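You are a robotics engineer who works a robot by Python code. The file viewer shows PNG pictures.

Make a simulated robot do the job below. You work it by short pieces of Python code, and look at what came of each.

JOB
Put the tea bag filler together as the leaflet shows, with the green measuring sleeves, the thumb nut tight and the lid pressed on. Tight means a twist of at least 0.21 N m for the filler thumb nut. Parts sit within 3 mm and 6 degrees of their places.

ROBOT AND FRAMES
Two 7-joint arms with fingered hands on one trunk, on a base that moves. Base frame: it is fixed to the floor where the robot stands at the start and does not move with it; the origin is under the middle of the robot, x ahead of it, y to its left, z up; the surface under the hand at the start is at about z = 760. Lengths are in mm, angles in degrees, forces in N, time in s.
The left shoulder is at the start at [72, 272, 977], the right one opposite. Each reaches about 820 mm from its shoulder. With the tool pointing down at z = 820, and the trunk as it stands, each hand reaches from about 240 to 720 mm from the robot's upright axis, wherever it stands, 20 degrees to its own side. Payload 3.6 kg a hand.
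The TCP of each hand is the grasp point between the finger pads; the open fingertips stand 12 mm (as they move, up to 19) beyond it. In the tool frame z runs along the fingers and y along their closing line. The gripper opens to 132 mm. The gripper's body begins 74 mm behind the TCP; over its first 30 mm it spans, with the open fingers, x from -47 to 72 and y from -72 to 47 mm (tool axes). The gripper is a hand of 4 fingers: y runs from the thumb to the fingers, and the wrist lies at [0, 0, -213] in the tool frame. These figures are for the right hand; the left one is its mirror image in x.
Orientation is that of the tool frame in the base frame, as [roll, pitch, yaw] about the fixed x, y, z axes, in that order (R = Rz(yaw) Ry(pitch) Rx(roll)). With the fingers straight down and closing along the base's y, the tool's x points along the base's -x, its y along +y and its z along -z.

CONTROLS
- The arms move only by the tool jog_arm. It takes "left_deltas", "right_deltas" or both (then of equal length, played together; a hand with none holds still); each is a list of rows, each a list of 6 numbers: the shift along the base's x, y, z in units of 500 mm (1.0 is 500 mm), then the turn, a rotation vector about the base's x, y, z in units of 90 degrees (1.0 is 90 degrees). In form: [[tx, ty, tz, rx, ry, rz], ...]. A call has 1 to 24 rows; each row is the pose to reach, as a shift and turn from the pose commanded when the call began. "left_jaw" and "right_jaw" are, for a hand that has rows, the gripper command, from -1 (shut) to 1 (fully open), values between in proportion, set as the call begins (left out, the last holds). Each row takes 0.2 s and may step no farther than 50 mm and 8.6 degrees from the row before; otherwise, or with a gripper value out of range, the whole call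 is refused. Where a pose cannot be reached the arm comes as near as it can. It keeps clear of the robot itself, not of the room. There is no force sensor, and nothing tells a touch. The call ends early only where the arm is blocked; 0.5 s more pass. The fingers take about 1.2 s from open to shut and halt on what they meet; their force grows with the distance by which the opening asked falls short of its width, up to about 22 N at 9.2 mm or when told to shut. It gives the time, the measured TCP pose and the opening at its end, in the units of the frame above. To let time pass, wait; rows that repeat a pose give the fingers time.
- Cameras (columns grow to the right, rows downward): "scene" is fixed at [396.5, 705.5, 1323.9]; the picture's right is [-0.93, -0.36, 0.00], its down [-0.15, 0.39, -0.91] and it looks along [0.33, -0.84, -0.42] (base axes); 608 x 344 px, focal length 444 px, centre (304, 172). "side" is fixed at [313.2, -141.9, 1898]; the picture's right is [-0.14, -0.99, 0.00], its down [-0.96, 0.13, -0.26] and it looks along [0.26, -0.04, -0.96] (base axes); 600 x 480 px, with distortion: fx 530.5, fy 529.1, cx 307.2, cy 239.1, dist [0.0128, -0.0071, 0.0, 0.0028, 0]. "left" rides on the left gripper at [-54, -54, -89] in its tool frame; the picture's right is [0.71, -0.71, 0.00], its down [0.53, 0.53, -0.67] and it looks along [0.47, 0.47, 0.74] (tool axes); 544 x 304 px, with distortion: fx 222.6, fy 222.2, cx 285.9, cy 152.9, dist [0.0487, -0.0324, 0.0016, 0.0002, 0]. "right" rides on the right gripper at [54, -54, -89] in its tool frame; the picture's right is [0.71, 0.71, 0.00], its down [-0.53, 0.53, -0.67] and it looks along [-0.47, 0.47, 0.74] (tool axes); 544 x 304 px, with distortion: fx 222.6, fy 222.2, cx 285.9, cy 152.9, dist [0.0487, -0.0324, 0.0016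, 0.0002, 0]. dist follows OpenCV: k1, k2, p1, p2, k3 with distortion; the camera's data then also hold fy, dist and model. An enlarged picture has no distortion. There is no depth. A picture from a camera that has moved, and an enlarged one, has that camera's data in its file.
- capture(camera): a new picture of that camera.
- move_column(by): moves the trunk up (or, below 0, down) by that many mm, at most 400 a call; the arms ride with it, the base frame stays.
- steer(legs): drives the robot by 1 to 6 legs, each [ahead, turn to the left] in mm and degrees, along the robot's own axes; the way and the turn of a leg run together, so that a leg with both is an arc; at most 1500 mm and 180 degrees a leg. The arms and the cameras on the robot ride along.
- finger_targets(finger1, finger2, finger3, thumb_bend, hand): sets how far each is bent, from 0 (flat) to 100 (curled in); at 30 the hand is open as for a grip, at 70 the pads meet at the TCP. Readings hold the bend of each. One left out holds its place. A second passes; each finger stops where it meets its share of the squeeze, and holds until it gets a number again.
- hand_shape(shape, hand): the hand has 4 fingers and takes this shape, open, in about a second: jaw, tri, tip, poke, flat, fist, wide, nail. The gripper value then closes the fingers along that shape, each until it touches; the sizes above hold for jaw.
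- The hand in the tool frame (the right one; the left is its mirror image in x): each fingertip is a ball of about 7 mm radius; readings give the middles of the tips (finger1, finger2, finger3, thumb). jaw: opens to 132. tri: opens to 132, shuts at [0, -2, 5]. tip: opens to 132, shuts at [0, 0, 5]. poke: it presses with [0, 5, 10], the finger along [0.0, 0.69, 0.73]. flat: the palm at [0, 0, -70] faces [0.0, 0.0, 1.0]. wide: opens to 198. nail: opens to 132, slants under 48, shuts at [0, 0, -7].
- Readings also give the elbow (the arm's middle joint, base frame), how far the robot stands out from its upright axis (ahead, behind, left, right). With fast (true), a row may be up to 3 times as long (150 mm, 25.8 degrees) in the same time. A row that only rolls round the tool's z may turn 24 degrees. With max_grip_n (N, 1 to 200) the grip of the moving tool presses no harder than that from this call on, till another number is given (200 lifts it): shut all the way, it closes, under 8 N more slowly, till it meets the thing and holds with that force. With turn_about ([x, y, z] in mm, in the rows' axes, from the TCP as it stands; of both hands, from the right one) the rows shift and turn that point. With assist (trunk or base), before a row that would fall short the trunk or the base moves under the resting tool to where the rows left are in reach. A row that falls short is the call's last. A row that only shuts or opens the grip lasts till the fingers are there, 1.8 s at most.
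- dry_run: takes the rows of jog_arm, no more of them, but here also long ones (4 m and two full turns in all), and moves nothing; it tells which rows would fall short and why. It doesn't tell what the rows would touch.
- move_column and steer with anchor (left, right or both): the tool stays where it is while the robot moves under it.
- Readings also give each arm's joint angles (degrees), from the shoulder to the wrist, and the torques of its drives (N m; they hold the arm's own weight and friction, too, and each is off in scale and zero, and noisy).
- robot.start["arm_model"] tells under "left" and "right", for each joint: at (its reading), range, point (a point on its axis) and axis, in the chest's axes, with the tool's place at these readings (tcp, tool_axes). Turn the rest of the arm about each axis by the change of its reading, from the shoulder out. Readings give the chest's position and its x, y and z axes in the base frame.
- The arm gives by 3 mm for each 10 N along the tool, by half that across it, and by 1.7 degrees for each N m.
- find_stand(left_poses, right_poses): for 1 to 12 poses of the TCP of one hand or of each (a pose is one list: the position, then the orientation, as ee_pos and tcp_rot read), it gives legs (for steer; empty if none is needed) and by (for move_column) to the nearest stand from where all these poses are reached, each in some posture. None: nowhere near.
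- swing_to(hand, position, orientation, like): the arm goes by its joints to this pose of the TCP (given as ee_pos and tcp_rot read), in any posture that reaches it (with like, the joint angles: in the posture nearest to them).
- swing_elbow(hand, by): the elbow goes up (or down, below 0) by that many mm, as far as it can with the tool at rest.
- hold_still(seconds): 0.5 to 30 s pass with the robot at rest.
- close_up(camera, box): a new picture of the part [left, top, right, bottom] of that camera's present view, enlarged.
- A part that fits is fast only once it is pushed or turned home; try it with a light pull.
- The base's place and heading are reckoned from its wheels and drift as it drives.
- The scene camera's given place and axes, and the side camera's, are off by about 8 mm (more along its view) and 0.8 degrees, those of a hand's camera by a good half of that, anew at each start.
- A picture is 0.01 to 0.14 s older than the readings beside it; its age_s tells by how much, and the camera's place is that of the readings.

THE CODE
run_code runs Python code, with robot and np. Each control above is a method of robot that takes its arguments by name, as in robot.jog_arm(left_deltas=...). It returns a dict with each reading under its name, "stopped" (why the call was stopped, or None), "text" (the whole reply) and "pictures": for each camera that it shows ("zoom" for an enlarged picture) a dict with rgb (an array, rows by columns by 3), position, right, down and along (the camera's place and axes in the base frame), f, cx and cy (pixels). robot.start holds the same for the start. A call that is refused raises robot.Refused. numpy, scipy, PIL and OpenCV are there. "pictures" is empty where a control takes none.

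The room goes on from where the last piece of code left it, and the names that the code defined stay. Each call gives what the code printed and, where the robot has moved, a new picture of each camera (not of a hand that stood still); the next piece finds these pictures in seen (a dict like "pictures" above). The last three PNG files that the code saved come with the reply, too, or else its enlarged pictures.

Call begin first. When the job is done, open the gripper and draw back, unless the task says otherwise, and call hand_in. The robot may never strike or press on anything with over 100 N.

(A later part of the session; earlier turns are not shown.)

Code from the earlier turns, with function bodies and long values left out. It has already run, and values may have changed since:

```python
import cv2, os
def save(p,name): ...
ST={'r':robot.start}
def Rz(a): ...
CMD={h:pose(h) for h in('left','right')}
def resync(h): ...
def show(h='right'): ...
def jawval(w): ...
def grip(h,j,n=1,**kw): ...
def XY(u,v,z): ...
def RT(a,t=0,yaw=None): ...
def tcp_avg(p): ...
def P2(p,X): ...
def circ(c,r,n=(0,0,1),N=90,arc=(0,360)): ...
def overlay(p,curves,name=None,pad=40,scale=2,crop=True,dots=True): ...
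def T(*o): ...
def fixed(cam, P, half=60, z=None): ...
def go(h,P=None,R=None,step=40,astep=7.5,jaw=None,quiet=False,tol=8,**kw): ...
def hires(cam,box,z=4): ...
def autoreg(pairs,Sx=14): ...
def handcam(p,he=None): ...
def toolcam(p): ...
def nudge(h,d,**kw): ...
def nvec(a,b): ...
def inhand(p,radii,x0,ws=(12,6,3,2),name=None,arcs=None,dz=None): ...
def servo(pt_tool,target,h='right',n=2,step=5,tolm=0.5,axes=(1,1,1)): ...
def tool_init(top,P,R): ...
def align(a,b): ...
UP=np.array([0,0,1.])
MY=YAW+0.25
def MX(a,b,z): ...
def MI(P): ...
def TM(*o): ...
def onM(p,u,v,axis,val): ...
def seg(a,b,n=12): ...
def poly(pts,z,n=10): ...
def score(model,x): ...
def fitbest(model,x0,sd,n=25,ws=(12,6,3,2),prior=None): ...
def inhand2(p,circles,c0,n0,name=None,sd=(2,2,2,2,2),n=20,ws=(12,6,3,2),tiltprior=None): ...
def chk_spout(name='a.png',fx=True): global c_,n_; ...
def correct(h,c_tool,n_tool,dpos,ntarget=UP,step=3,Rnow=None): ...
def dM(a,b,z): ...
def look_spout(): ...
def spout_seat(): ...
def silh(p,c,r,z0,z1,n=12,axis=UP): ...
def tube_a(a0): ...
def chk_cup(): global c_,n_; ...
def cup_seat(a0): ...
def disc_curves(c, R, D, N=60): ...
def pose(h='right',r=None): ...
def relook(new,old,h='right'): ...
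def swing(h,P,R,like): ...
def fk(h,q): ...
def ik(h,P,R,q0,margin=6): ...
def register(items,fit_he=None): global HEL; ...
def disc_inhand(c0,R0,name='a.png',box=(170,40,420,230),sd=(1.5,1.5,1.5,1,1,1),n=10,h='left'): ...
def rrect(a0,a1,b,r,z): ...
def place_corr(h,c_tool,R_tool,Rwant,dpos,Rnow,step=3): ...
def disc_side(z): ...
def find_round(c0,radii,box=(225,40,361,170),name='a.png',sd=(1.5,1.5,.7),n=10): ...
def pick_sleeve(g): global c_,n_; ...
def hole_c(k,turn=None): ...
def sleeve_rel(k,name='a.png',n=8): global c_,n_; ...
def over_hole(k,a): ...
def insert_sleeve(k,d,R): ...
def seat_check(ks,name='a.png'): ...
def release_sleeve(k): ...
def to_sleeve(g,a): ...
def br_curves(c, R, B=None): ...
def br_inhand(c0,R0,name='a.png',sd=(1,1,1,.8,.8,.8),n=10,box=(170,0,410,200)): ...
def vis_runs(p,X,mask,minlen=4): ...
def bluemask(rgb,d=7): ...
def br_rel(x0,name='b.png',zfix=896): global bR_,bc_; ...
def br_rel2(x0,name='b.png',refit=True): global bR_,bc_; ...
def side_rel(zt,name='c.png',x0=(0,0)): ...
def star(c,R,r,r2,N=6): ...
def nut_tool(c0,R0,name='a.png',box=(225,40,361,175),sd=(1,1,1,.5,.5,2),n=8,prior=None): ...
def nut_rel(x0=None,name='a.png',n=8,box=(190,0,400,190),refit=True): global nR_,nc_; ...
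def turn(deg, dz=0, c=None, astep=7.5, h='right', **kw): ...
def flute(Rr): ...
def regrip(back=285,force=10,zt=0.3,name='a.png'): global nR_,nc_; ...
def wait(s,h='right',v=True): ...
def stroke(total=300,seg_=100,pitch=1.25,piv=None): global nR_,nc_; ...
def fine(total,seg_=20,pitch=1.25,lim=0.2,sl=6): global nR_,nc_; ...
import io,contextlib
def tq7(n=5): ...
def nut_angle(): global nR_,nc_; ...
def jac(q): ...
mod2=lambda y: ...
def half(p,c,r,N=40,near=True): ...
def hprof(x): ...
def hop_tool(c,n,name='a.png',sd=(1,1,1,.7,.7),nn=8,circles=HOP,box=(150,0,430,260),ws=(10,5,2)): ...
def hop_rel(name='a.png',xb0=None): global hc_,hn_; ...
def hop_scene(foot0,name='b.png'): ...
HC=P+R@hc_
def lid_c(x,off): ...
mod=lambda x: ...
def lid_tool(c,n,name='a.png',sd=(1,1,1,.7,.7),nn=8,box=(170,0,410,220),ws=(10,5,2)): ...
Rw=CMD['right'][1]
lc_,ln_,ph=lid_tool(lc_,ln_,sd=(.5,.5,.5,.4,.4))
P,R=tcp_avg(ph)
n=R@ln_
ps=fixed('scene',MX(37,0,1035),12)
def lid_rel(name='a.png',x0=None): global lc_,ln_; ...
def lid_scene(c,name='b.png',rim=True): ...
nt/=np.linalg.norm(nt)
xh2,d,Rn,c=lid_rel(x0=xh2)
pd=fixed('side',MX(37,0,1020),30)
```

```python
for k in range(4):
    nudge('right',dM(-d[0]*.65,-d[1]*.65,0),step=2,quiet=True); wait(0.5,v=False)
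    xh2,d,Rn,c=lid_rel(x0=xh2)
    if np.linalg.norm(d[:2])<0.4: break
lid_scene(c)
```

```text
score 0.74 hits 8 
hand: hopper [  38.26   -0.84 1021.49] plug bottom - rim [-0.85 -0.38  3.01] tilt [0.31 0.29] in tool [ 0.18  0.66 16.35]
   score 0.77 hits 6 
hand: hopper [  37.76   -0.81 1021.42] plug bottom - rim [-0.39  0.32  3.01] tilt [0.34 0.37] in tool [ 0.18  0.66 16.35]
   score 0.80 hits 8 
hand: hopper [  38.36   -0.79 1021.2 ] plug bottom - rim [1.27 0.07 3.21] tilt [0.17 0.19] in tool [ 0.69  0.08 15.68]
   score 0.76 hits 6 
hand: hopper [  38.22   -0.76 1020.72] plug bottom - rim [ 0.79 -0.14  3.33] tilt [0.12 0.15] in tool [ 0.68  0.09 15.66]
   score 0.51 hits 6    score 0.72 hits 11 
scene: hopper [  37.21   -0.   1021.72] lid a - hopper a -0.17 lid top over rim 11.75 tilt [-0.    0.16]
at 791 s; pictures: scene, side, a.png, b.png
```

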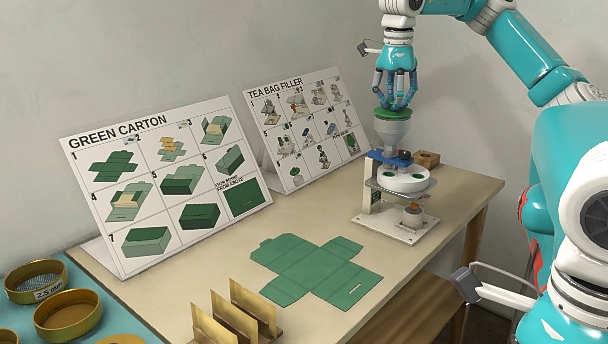

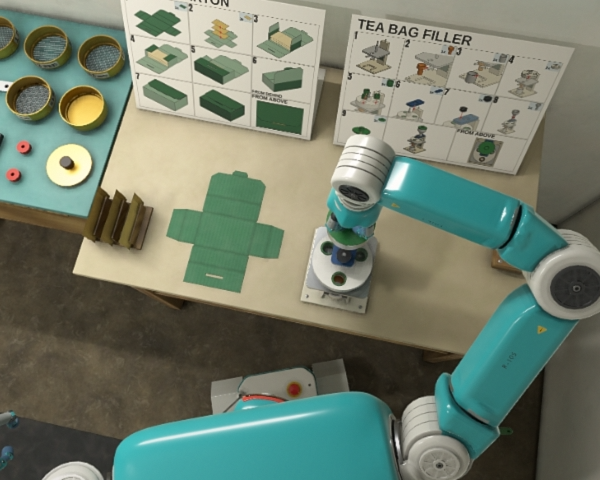

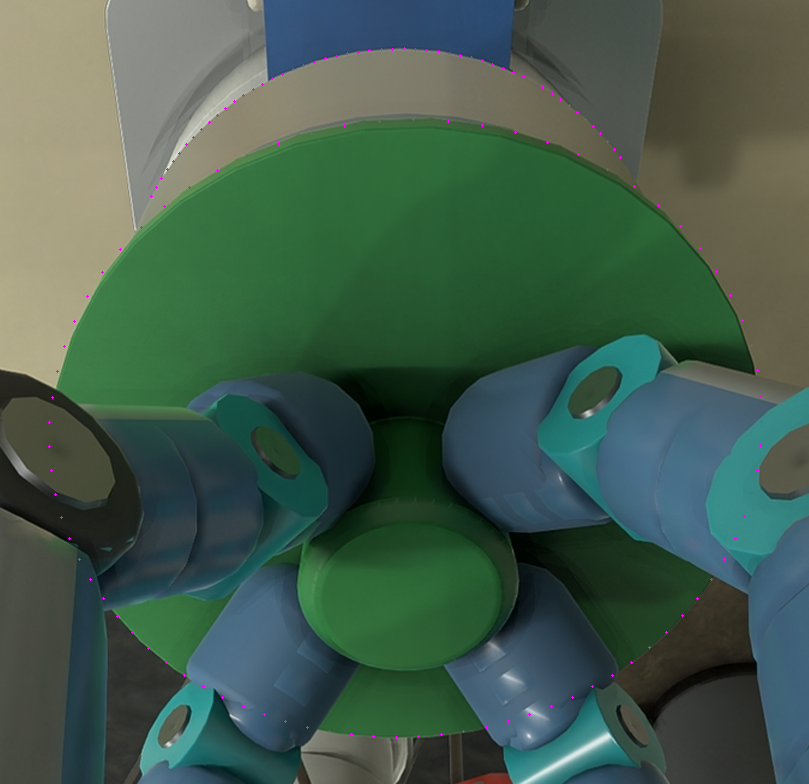

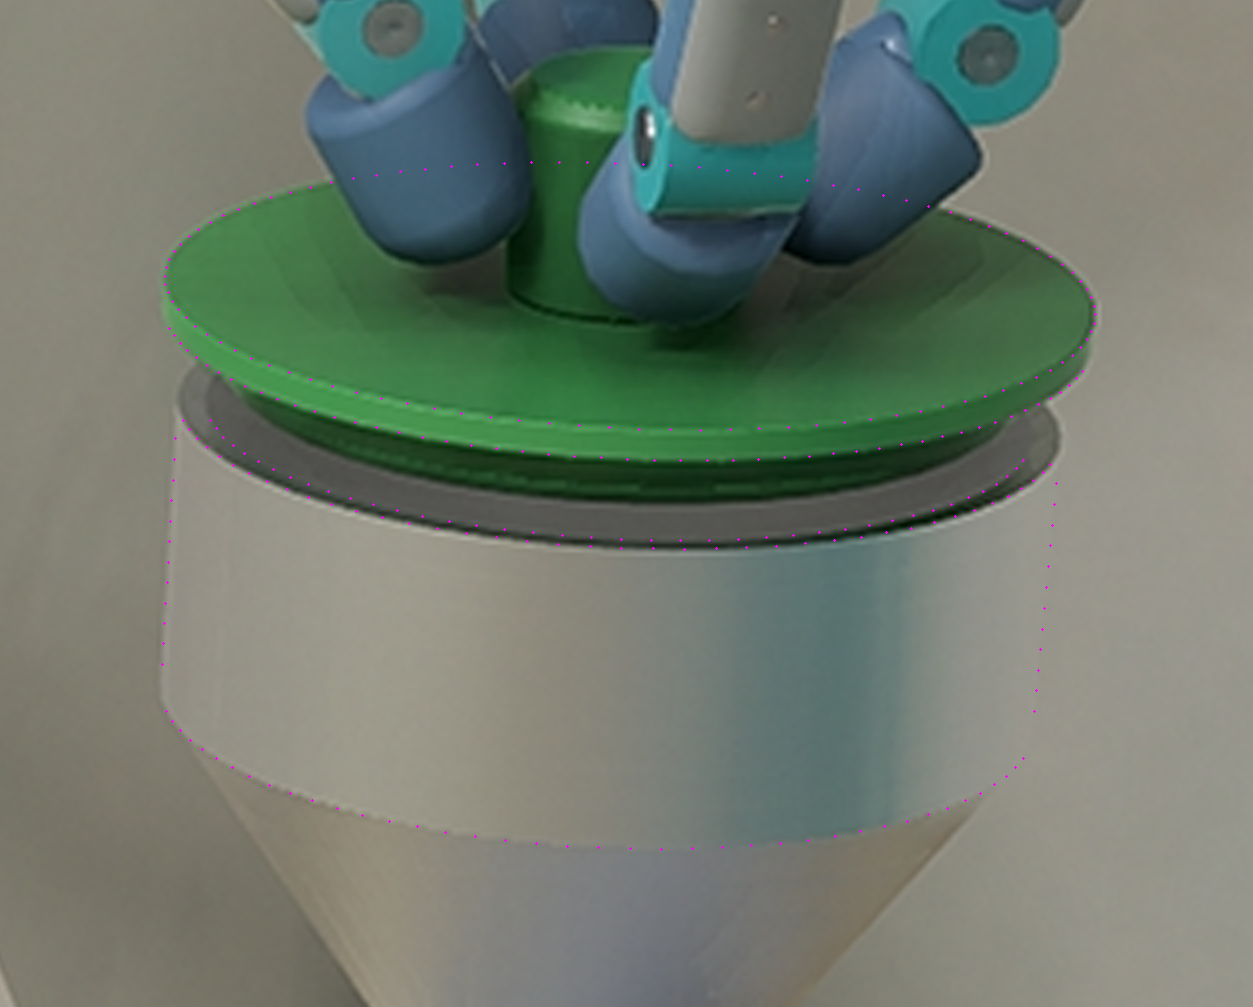

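```python
lc_=np.array([0.18,0.66,16.35]); ln_=np.array([0.003,-0.003,-1.])
def torq(n=3): return np.mean([wait(0.5,v=False)['right_joint torques'] for _ in range(n)],axis=0)
def force(t,t0):
    q=np.array(ST['r']['right_joint angles']); J=jac(q)[:3]*57.2958/1000
    return np.linalg.lstsq(J.T,-(t-t0),rcond=None)[0]
def lid_h(name='b.png'):
    ps=fixed('scene',MX(37,0,1025),12)
    def ml(x):
        n=dM(x[2]/57.3,x[3]/57.3,1); n/=np.linalg.norm(n); Ra=align(UP,n); cc=MX(x[0],0,x[1]); H=lambda z,r:cc+(half(ps,cc+[0,0,z],r,50)-cc)@Ra.T
        return [(ps,circ(cc,41.94,n,N=100)),(ps,H(-2.8,41.94))]
    def mh(y):
        h=MX(y[0],0,y[1]); return [(ps,k) for k in [half(ps,h-[0,0,28.2],40)]+silh(ps,h,40,-26,-6)]
    with contextlib.redirect_stdout(io.StringIO()):
        x=fitbest(ml,[37.1,LH[0],0,0],(.6,1.5,.4,.4),n=14,ws=(4,2,1.5)); y=fitbest(mh,[37.2,1021.7],(.4,.4),n=4,ws=(3,2,1.5))
    LH[0]=x[1]
    if name: overlay(ps,[k for _,k in ml(x)+mh(y)],name,crop=True,scale=3)
    return np.r_[x[0]-y[0],x[1]-y[1],x[2:],y]
LH=[1033.4]
nudge('right',[0,0,-1.5],step=1,quiet=True); t0=torq(); LH[0]-=1.5; print(lid_h(),t0)
for k in range(6):
    nudge('right',[0,0,-1.5],step=1,quiet=True); t=torq(2); LH[0]-=1.2; h=lid_h(); F=force(t,t0); print('cmd %.1f'%CMD['right'][0][2],'lid',h,'F',F)
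    if F[2]>7: break
```

```text
[  -0.51   10.34   -0.24    0.13   37.3  1021.8 ] [13.16  0.5   4.01 -2.31  0.08 -0.03 -0.02]
cmd 1046.2 lid [  -0.55    8.22   -0.38   -0.07   37.29 1021.79] F [ 0.09  0.11 -0.13]
cmd 1044.7 lid [   0.06    7.28   -0.27   -0.17   37.2  1021.61] F [ 0.16 -0.08  0.1 ]
cmd 1043.2 lid [  -0.32    6.48   -0.4    -0.03   37.24 1021.69] F [ 0.14 -0.45  0.22]
cmd 1041.7 lid [  -0.33    4.56   -0.42    0.05   37.18 1021.59] F [ 0.13 -0.27  0.05]
cmd 1040.2 lid [  -0.28    2.65   -0.11    0.12   37.24 1021.73] F [ 0.03 -0.13  0.37]
cmd 1038.7 lid [  -0.29    2.66   -0.13    0.09   36.61 1021.72] F [-0.19 -0.24  2.88]
at 805 s; pictures: scene, right, side, b.png
```

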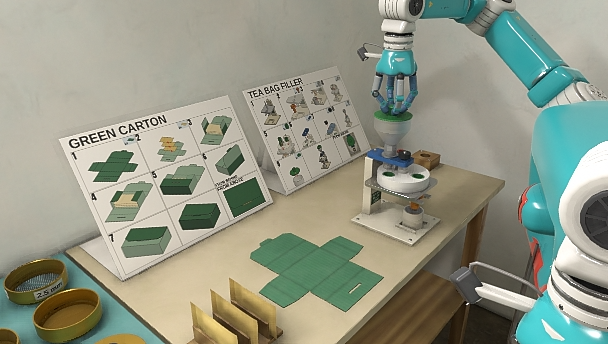

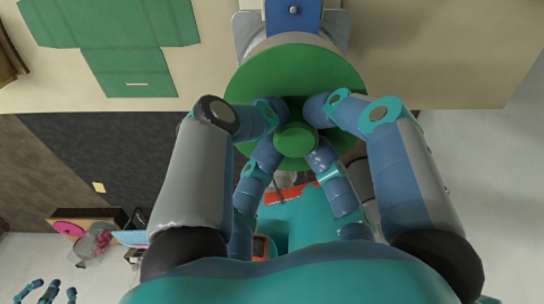

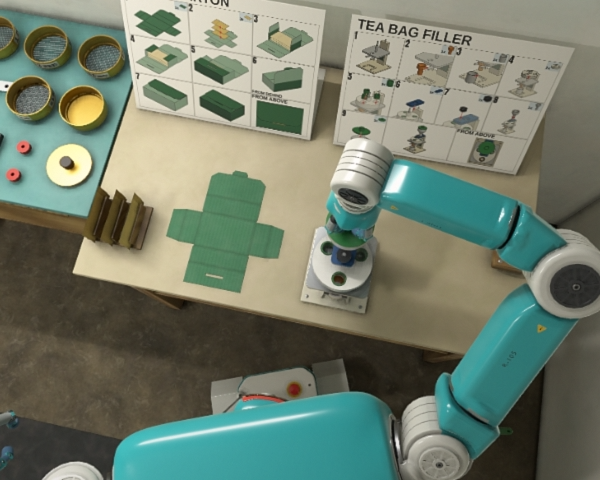

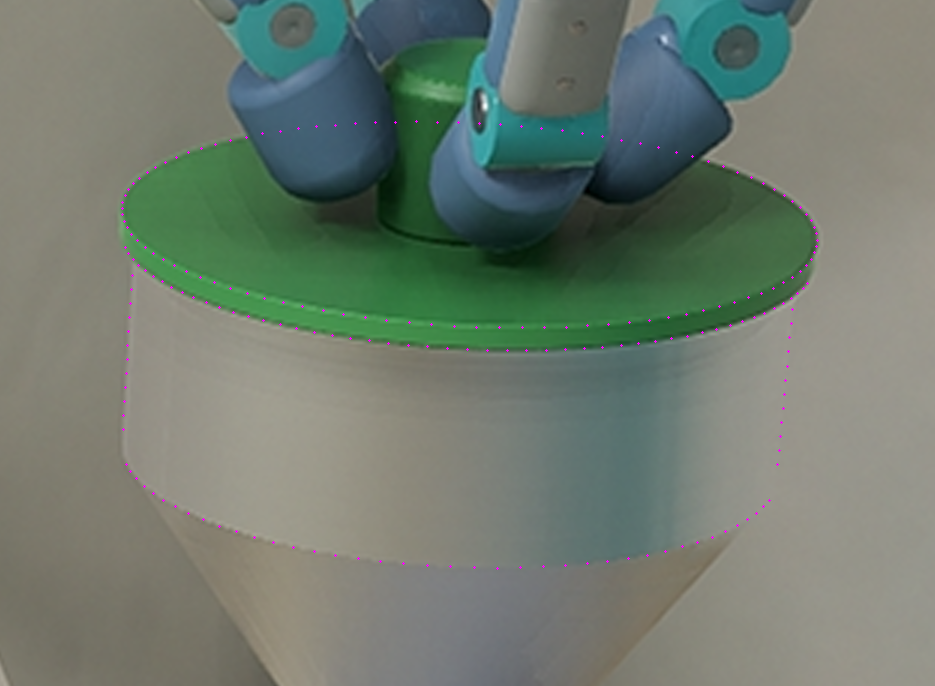

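```python
grip('right',-1,max_grip_n=22); t=torq(2); print(lid_h(None),force(t,t0))
for k in range(10):
    nudge('right',[0,0,-1.5],step=0.75,quiet=True,tol=20); t=torq(2); h=lid_h(); F=force(t,t0); print('cmd %.1f'%CMD['right'][0][2],'tcp %.1f'%pose('right')[0][2],'lid',h,'F',F,'w',ST['r']['right_width'])
    if F[2]>26 or np.linalg.norm(F[:2])>6: break
```

```text
right width 18.8 bend [66.0, 65.0, 66.0, 65.0] tips [[15.7, 0.4, 3.9], [-0.3, 15.6, 4.2], [-14.1, -0.7, 3.4], [0.6, -14.3, 4.5]]
[  -0.31    2.65   -0.09    0.08   36.66 1021.74] [-0.14  0.17  1.44]
cmd 1037.2 tcp 1039.5 lid [  -0.3     2.71   -0.12    0.26   36.96 1021.57] F [-0.86 -0.61  4.78] w 18.9
cmd 1035.7 tcp 1038.6 lid [  -0.26    2.69   -0.04    0.2    37.08 1021.62] F [-1.67  0.04  6.63] w 18.8
cmd 1034.2 tcp 1038.4 lid [  -0.27    2.7    -0.12    0.27   37.12 1021.51] F [-1.76 -0.96  8.79] w 18.9
cmd 1032.7 tcp 1038.1 lid [  -0.25    2.7    -0.19    0.25   36.77 1021.54] F [-1.18 -0.84 12.73] w 19.2
cmd 1031.2 tcp 1039.4 lid [  -0.25    2.65   -0.14    0.21   36.91 1021.6 ] F [-2.61 -0.52 14.91] w 19.2
cmd 1029.7 tcp 1039.2 lid [  -0.23    2.69   -0.15    0.24   36.94 1021.46] F [-2.63 -1.59 16.81] w 19.3
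cmd 1028.2 tcp 1038.6 lid [  -0.24    2.69   -0.22    0.2    36.71 1021.5 ] F [-2.04 -1.38 20.79] w 20.1
cmd 1026.7 tcp 1038.4 lid [  -0.2     2.67   -0.11    0.18   36.86 1021.5 ] F [-3.94 -1.34 23.22] w 20.3
cmd 1025.2 tcp 1038.3 lid [  -0.2     2.66   -0.12    0.2    36.88 1021.5 ] F [-4.12 -1.28 25.11] w 20.4
cmd 1023.7 tcp 1038.1 lid [  -0.24    2.67   -0.12    0.18   36.93 1021.48] F [-4.48 -1.48 27.06] w 20.4
at 824 s; pictures: scene, side, b.png
```

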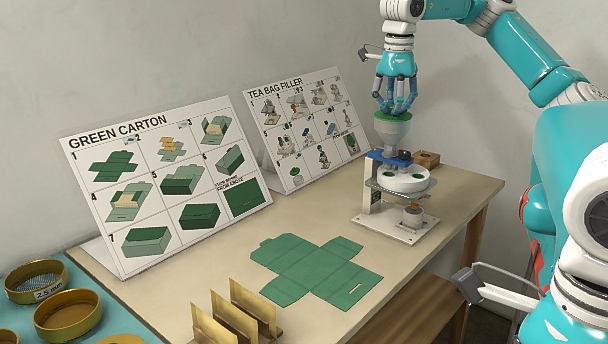

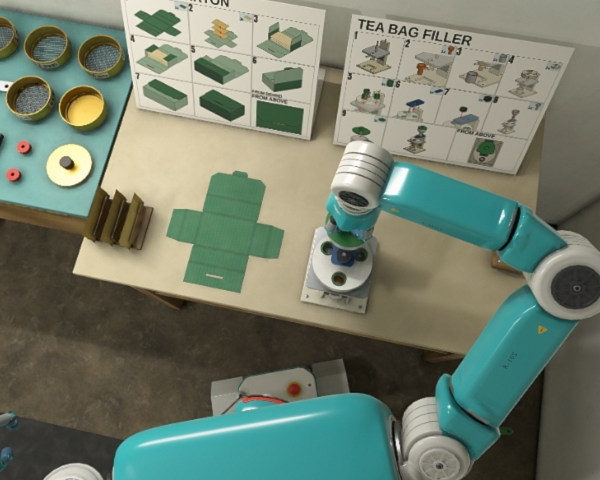

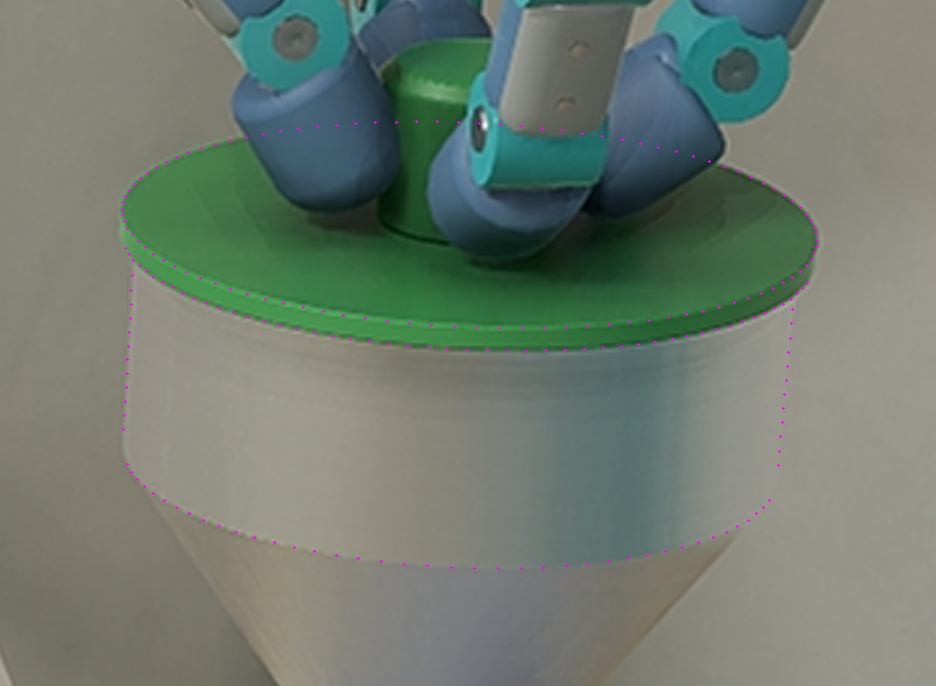

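```python
nudge('right',[0,0,11],step=1.5,quiet=True,tol=20); t=torq(2); print(CMD['right'][0][2],lid_h(None),force(t,t0))
for k in range(12):
    nudge('right',[0,0,0.7],step=0.7,quiet=True,tol=20); t=torq(2); h=lid_h(); F=force(t,t0); print('cmd %.1f'%CMD['right'][0][2],'tcp %.1f'%pose('right')[0][2],'lid',h,'F',F)
    if h[1]>3.3 or h[5]>1022.35 or F[2]<-5: break
```

```text
1034.7012628902332 [  -0.25    2.69   -0.26    0.22   36.57 1021.57] [-0.31 -0.31  7.09]
cmd 1035.4 tcp 1039.0 lid [  -0.2     2.85   -0.11    0.17   36.86 1021.65] F [-1.47 -1.09  7.15]
cmd 1036.1 tcp 1039.2 lid [  -0.14    3.05   -0.12    0.33   36.98 1021.56] F [-1.07 -0.92  5.36]
cmd 1036.8 tcp 1039.2 lid [  -0.14    3.04   -0.1     0.33   37.03 1021.56] F [-1.05 -0.68  5.39]
cmd 1037.5 tcp 1039.3 lid [  -0.16    3.08   -0.04    0.44   37.23 1021.5 ] F [-0.83 -0.64  3.28]
cmd 1038.2 tcp 1039.3 lid [  -0.21    2.97   -0.07    0.12   36.92 1021.73] F [-0.31  0.51  2.9 ]
cmd 1038.9 tcp 1039.5 lid [  -0.22    2.98   -0.3     0.04   36.49 1021.83] F [0.39 0.28 0.7 ]
cmd 1039.6 tcp 1039.5 lid [  -0.19    3.05   -0.17    0.3    36.88 1021.61] F [ 0.14 -0.41  0.14]
cmd 1040.3 tcp 1040.9 lid [  -0.2     3.23   -0.54    0.64   36.3  1021.66] F [ 0.3  -0.43 -1.31]
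cmd 1041.0 tcp 1041.6 lid [  -0.11    3.07    0.01    0.48   37.03 1022.43] F [ 0.34 -0.24 -1.15]
at 840 s; pictures: scene, side, b.png
```

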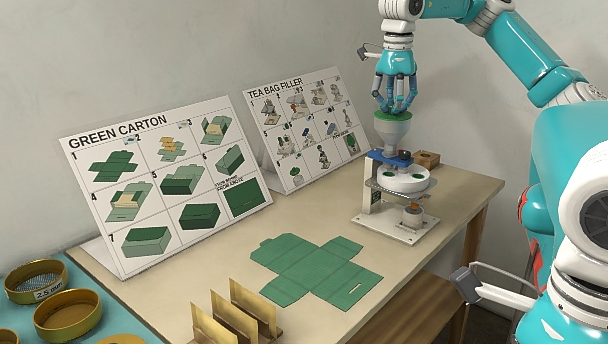

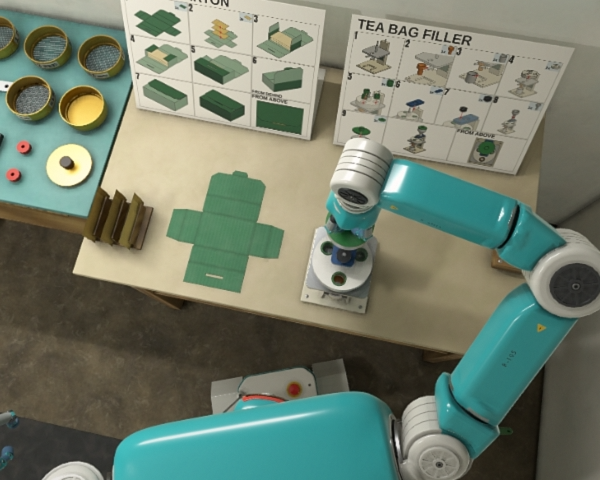

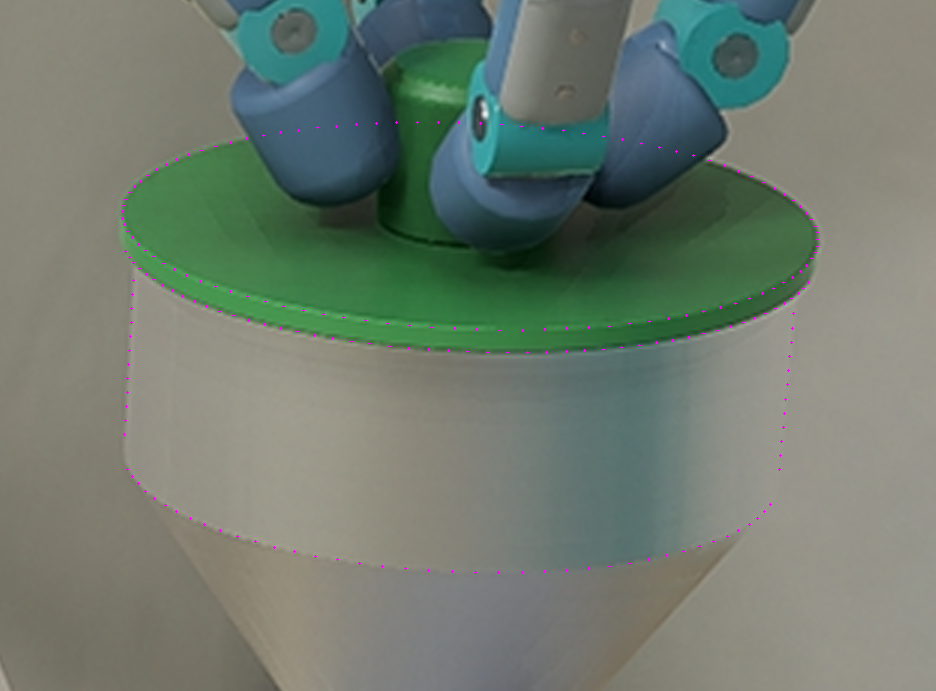

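```python
ps=fixed('scene',MX(37,0,935),12); save(ps['rgb'],'c.png')
nudge('right',[0,0,-12],step=1,quiet=True,tol=20); t=torq(2); print(CMD['right'][0][2],lid_h(None),force(t,t0))
nudge('right',[0,0,9],step=1,quiet=True,tol=20); t=torq(2); print(CMD['right'][0][2],lid_h(None),force(t,t0))
grip('right',jawval(50)); wait(0.5)
nudge('right',[0,0,15],step=3); nudge('right',[0,0,25],step=8); wait(0.5)
print(lid_h())
```

```text
1029.0012628902336 [  -0.15    3.07   -0.21    0.46   36.56 1021.47] [-2.78 -2.02 18.55]
1038.0012628902336 [  -0.11    3.18   -0.05    0.73   37.1  1021.34] [-0.49 -1.02  2.85]
right width 49.2 bend [55.0, 55.0, 55.0, 55.0] tips [[30.5, 0.9, 5.1], [-0.5, 31.0, 5.5], [-31.4, -0.5, 5.1], [-0.2, -32.1, 4.7]]
w 49.3 bend [55.0, 55.0, 55.0, 55.0] tips [[30.5, 0.9, 5.1], [-0.5, 31.0, 5.5], [-31.4, -0.5, 5.1], [-0.2, -32.1, 4.7]]
right t 849.8 uvz [ 614.34  -39.96 1053.4 ] err [-0.9  -0.77  0.4 ] aerr 0.24 w 49.3 q [130.1, 68.1, -91.6, 101.4, -54.5, 94.8, 35.4]
right t 851.0 uvz [ 614.99  -39.41 1079.1 ] err [-0.25 -0.22  1.1 ] aerr 0.03 w 49.3 q [133.1, 67.2, -92.1, 97.8, -52.5, 97.7, 34.0]
w 49.3 bend [55.0, 55.0, 55.0, 55.0] tips [[30.5, 0.9, 5.1], [-0.5, 31.0, 5.5], [-31.4, -0.5, 5.1], [-0.2, -32.1, 4.7]]
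[  -0.15    2.91    0.01    0.27   36.54 1021.76]
at 852 s; pictures: scene, right, side, c.png, b.png
```

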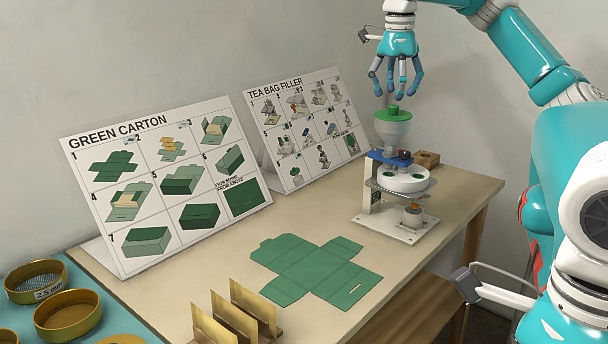

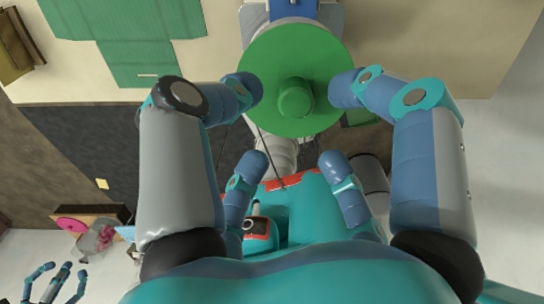

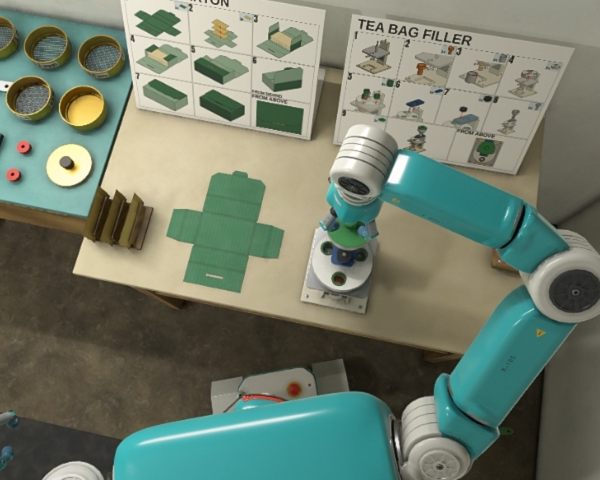

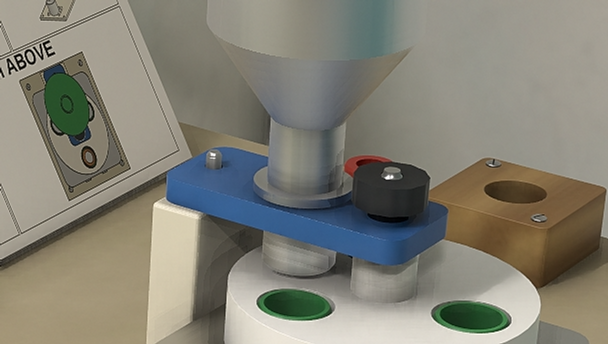

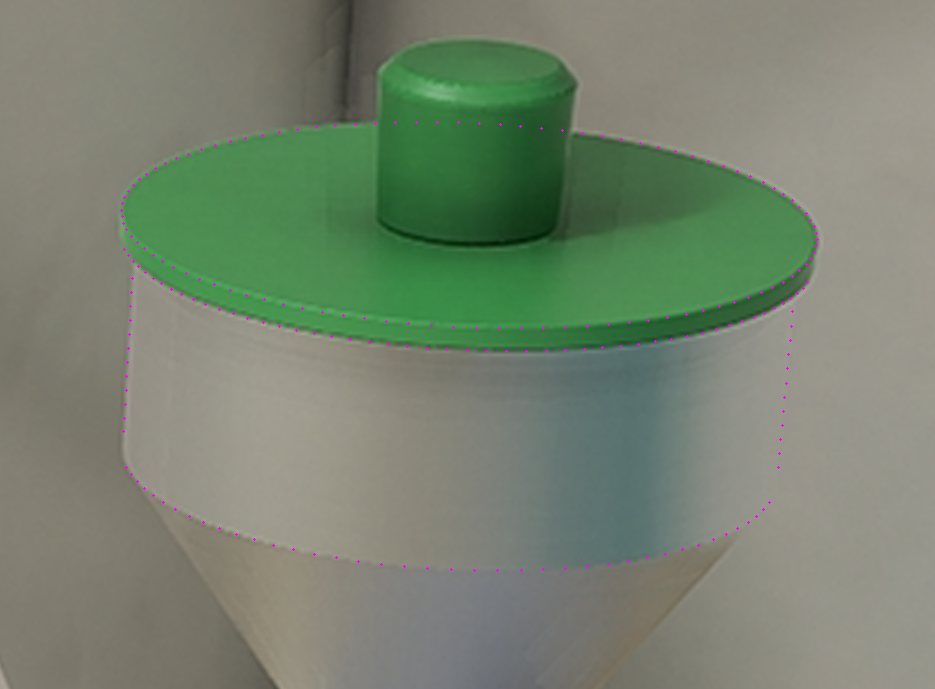

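```python
go('right',XY(620,-200,1078),RT(135),step=20)
go('right',XY(600,-260,1030),RT(135),step=20,jaw=1); wait(1.0)
print(disc_side(896))
ps=hires('scene',(340,95,460,255),6); save(ps['rgb'],'a.png')
pd=hires('side',(290,190,400,325),6); save(pd['rgb'],'c.png')
pl=hires('side',(380,105,530,175),6); save(pl['rgb'],'b.png')
```

```text
right t 853.8 uvz [ 619.11 -200.51 1077.9 ] err [-0.89 -0.51 -0.1 ] aerr 0.30 w 49.3 q [132.5, 93.2, -91.8, 107.8, -56.2, 107.4, 21.0]
right t 855.1 uvz [ 598.14 -260.1  1030.5 ] err [-1.86 -0.1   0.5 ] aerr 0.30 w 131.1 q [128.6, 106.9, -92.1, 118.4, -60.1, 106.1, 16.3]
w 131.1 bend [30.0, 30.0, 30.0, 30.0] tips [[72.7, 0.6, 4.7], [0.5, 73.3, 4.9], [-73.3, -0.4, 5.0], [0.1, -72.9, 5.2]]
   score 0.85 hits 6 side cam: disc a,b,turn [ 0.04  0.01 -0.01]
[ 0.04  0.01 -0.01]
at 856 s; pictures: scene, right, side, a.png, c.png, b.png
```

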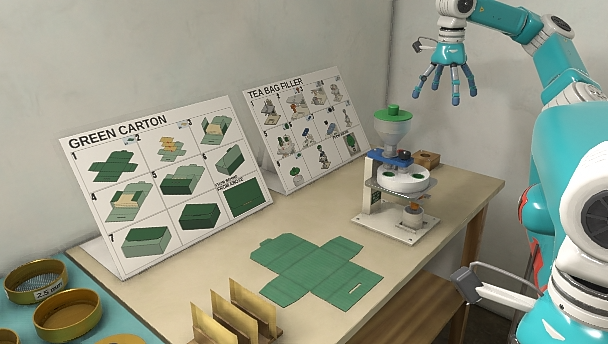

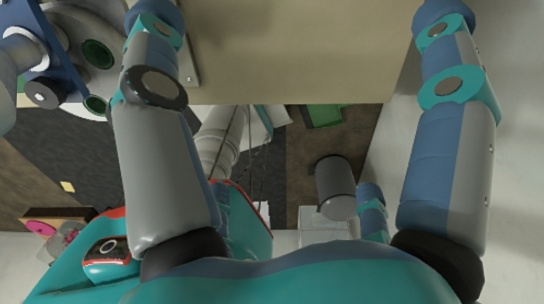

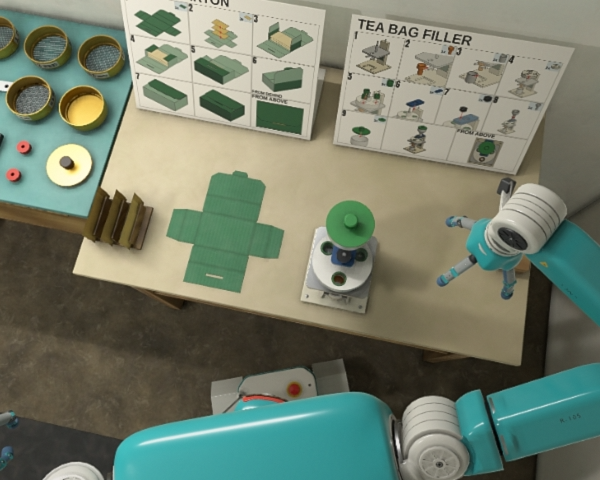

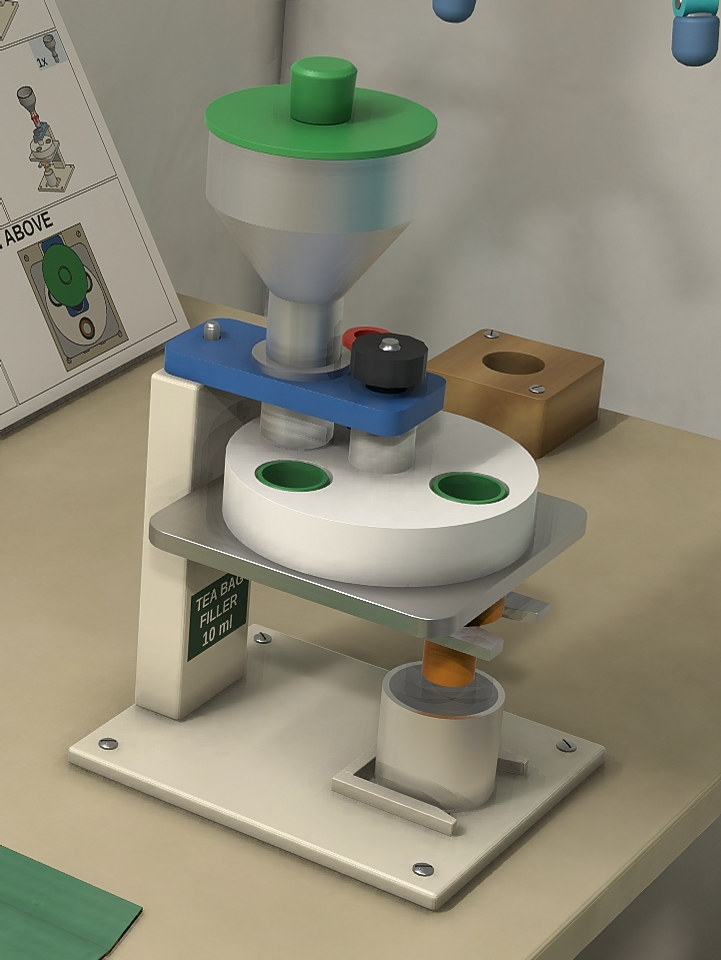

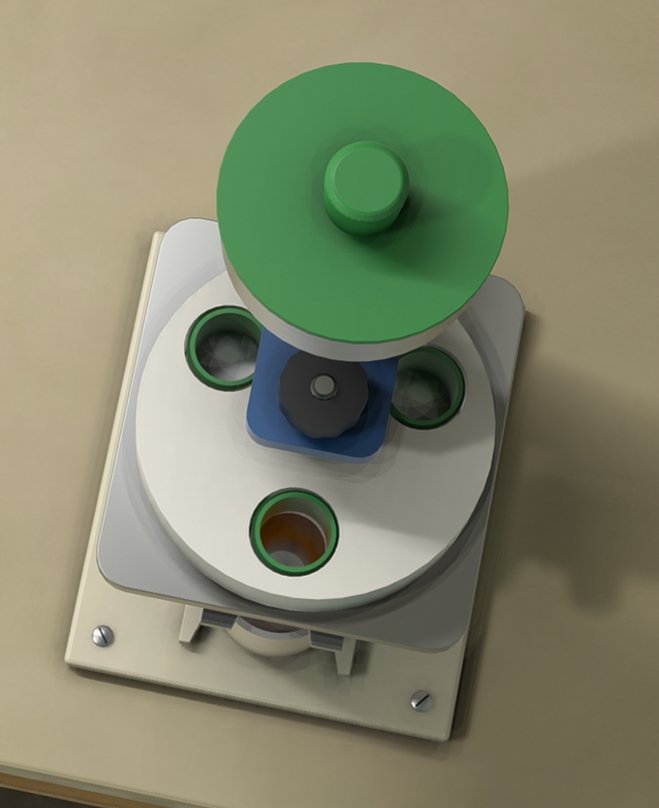

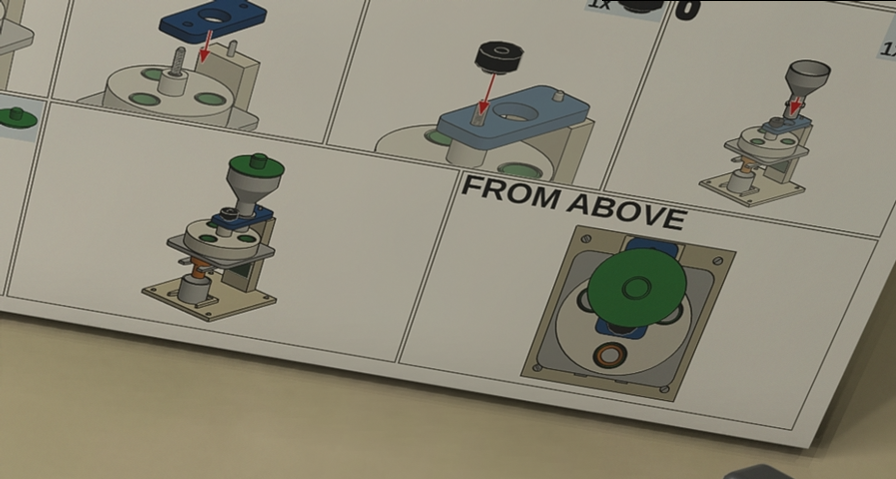

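```python
tube_a(-36.6)
q=fixed('scene',MX(-50,0,800),50)
mod=lambda x:[(q,circ(MX(x[0],0,x[1]),r)) for r in(23,20.56)]
x=fitbest(mod,[-35.7,810],(2,.5),n=12,ws=(6,3,2)); print('cup a,z',x)
overlay(q,[c for _,c in mod(x)],'a.png',crop=False,scale=1.5)
print(lid_h(None))
pd=hires('side',(480,195,560,285),5); save(pd['rgb'],'c.png')
```

```text
score 0.95 hits 10 tube a [-37.38]
   score 0.76 hits 10 cup a,z [-35.69 809.84]
[  -0.16    2.92    0.      0.26   36.54 1021.76]
at 856 s; pictures: b.png, a.png, c.png
```

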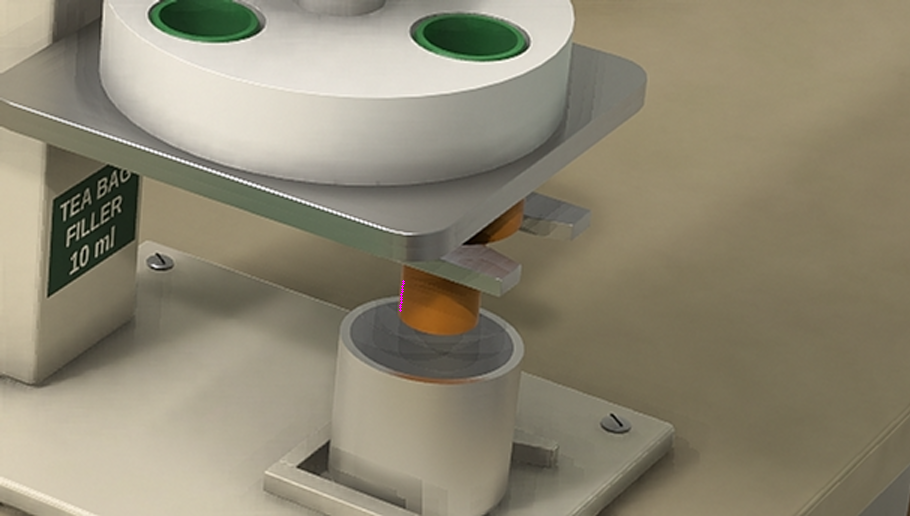

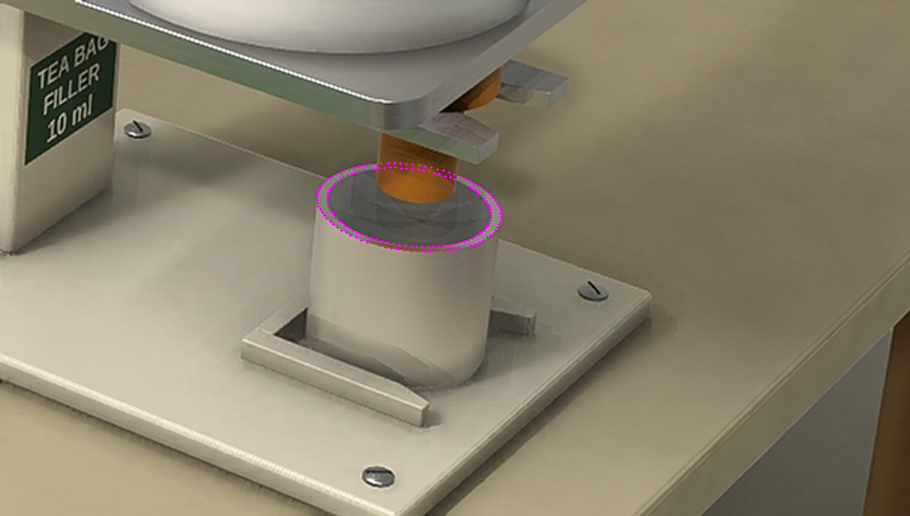

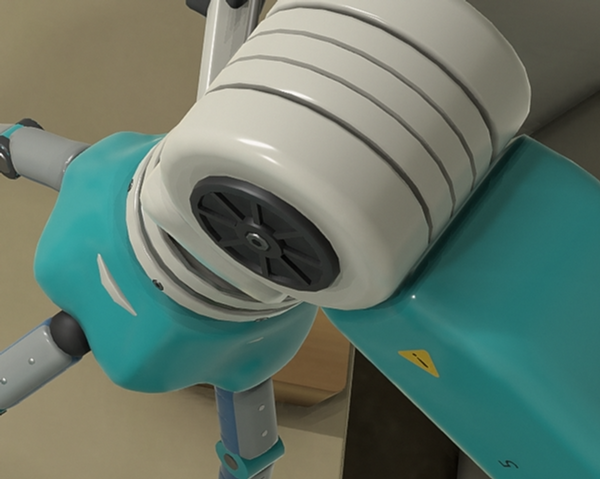

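```python
resync('left'); grip('left',1); wait(2.0); print(lid_h(None)); show('right'); show('left')
```

```text
left width 131.3 bend [30.0, 30.0, 30.0, 30.0] tips [[-72.8, 0.7, 4.9], [0.5, 72.5, 4.8], [72.1, -0.4, 5.0], [0.8, -72.4, 5.3]]
w 131.1 bend [30.0, 30.0, 30.0, 30.0] tips [[72.7, 0.6, 4.7], [0.5, 73.3, 4.9], [-73.3, -0.4, 5.0], [0.1, -72.9, 5.2]]
[  -0.15    2.91    0.      0.25   36.54 1021.77]
right t 859.8 pos [478.4, -442.2, 1030.3] rot [179.7, -0.3, -64.4] w 131.1 q [128.6, 106.9, -92.1, 118.4, -60.1, 106.1, 16.3] elb [237.1, -603.3, 1151.8]
left t 859.8 pos [295.0, 391.1, 967.7] rot [-179.6, -0.5, -146.8] w 131.3 q [78.2, 149.0, -54.9, 143.7, -48.9, 87.0, -41.1] elb [-10.6, 449.7, 1173.4]
at 860 s; pictures: scene, left, side, 2470_zoom.png
```

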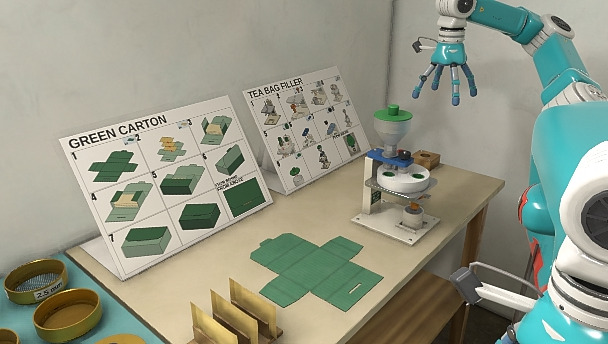

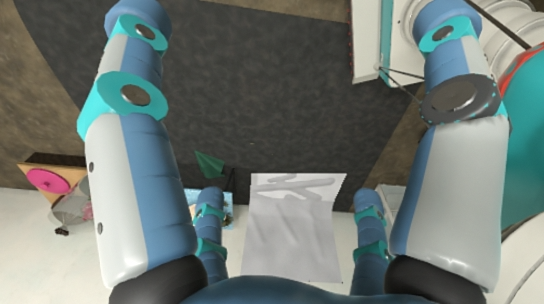

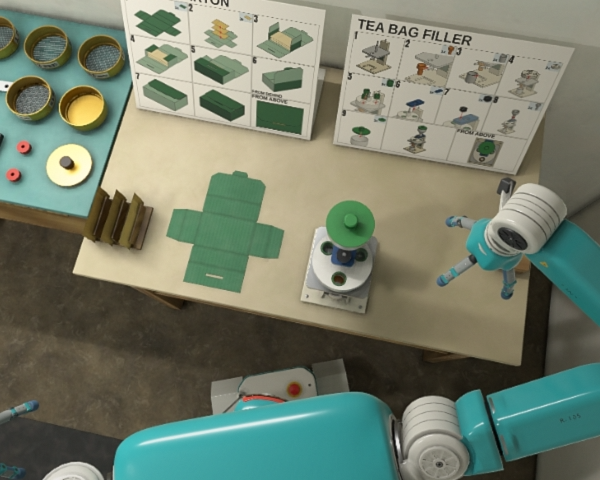

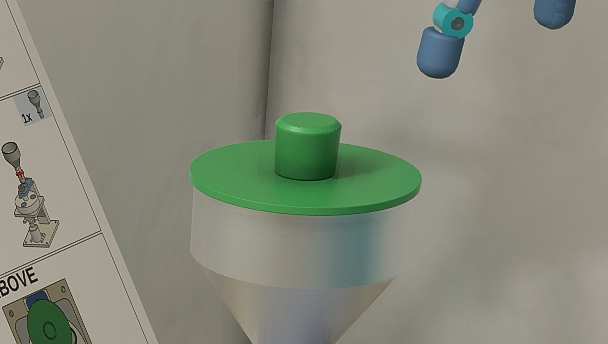

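Request:
hand_in()

```text
Handed in.
```

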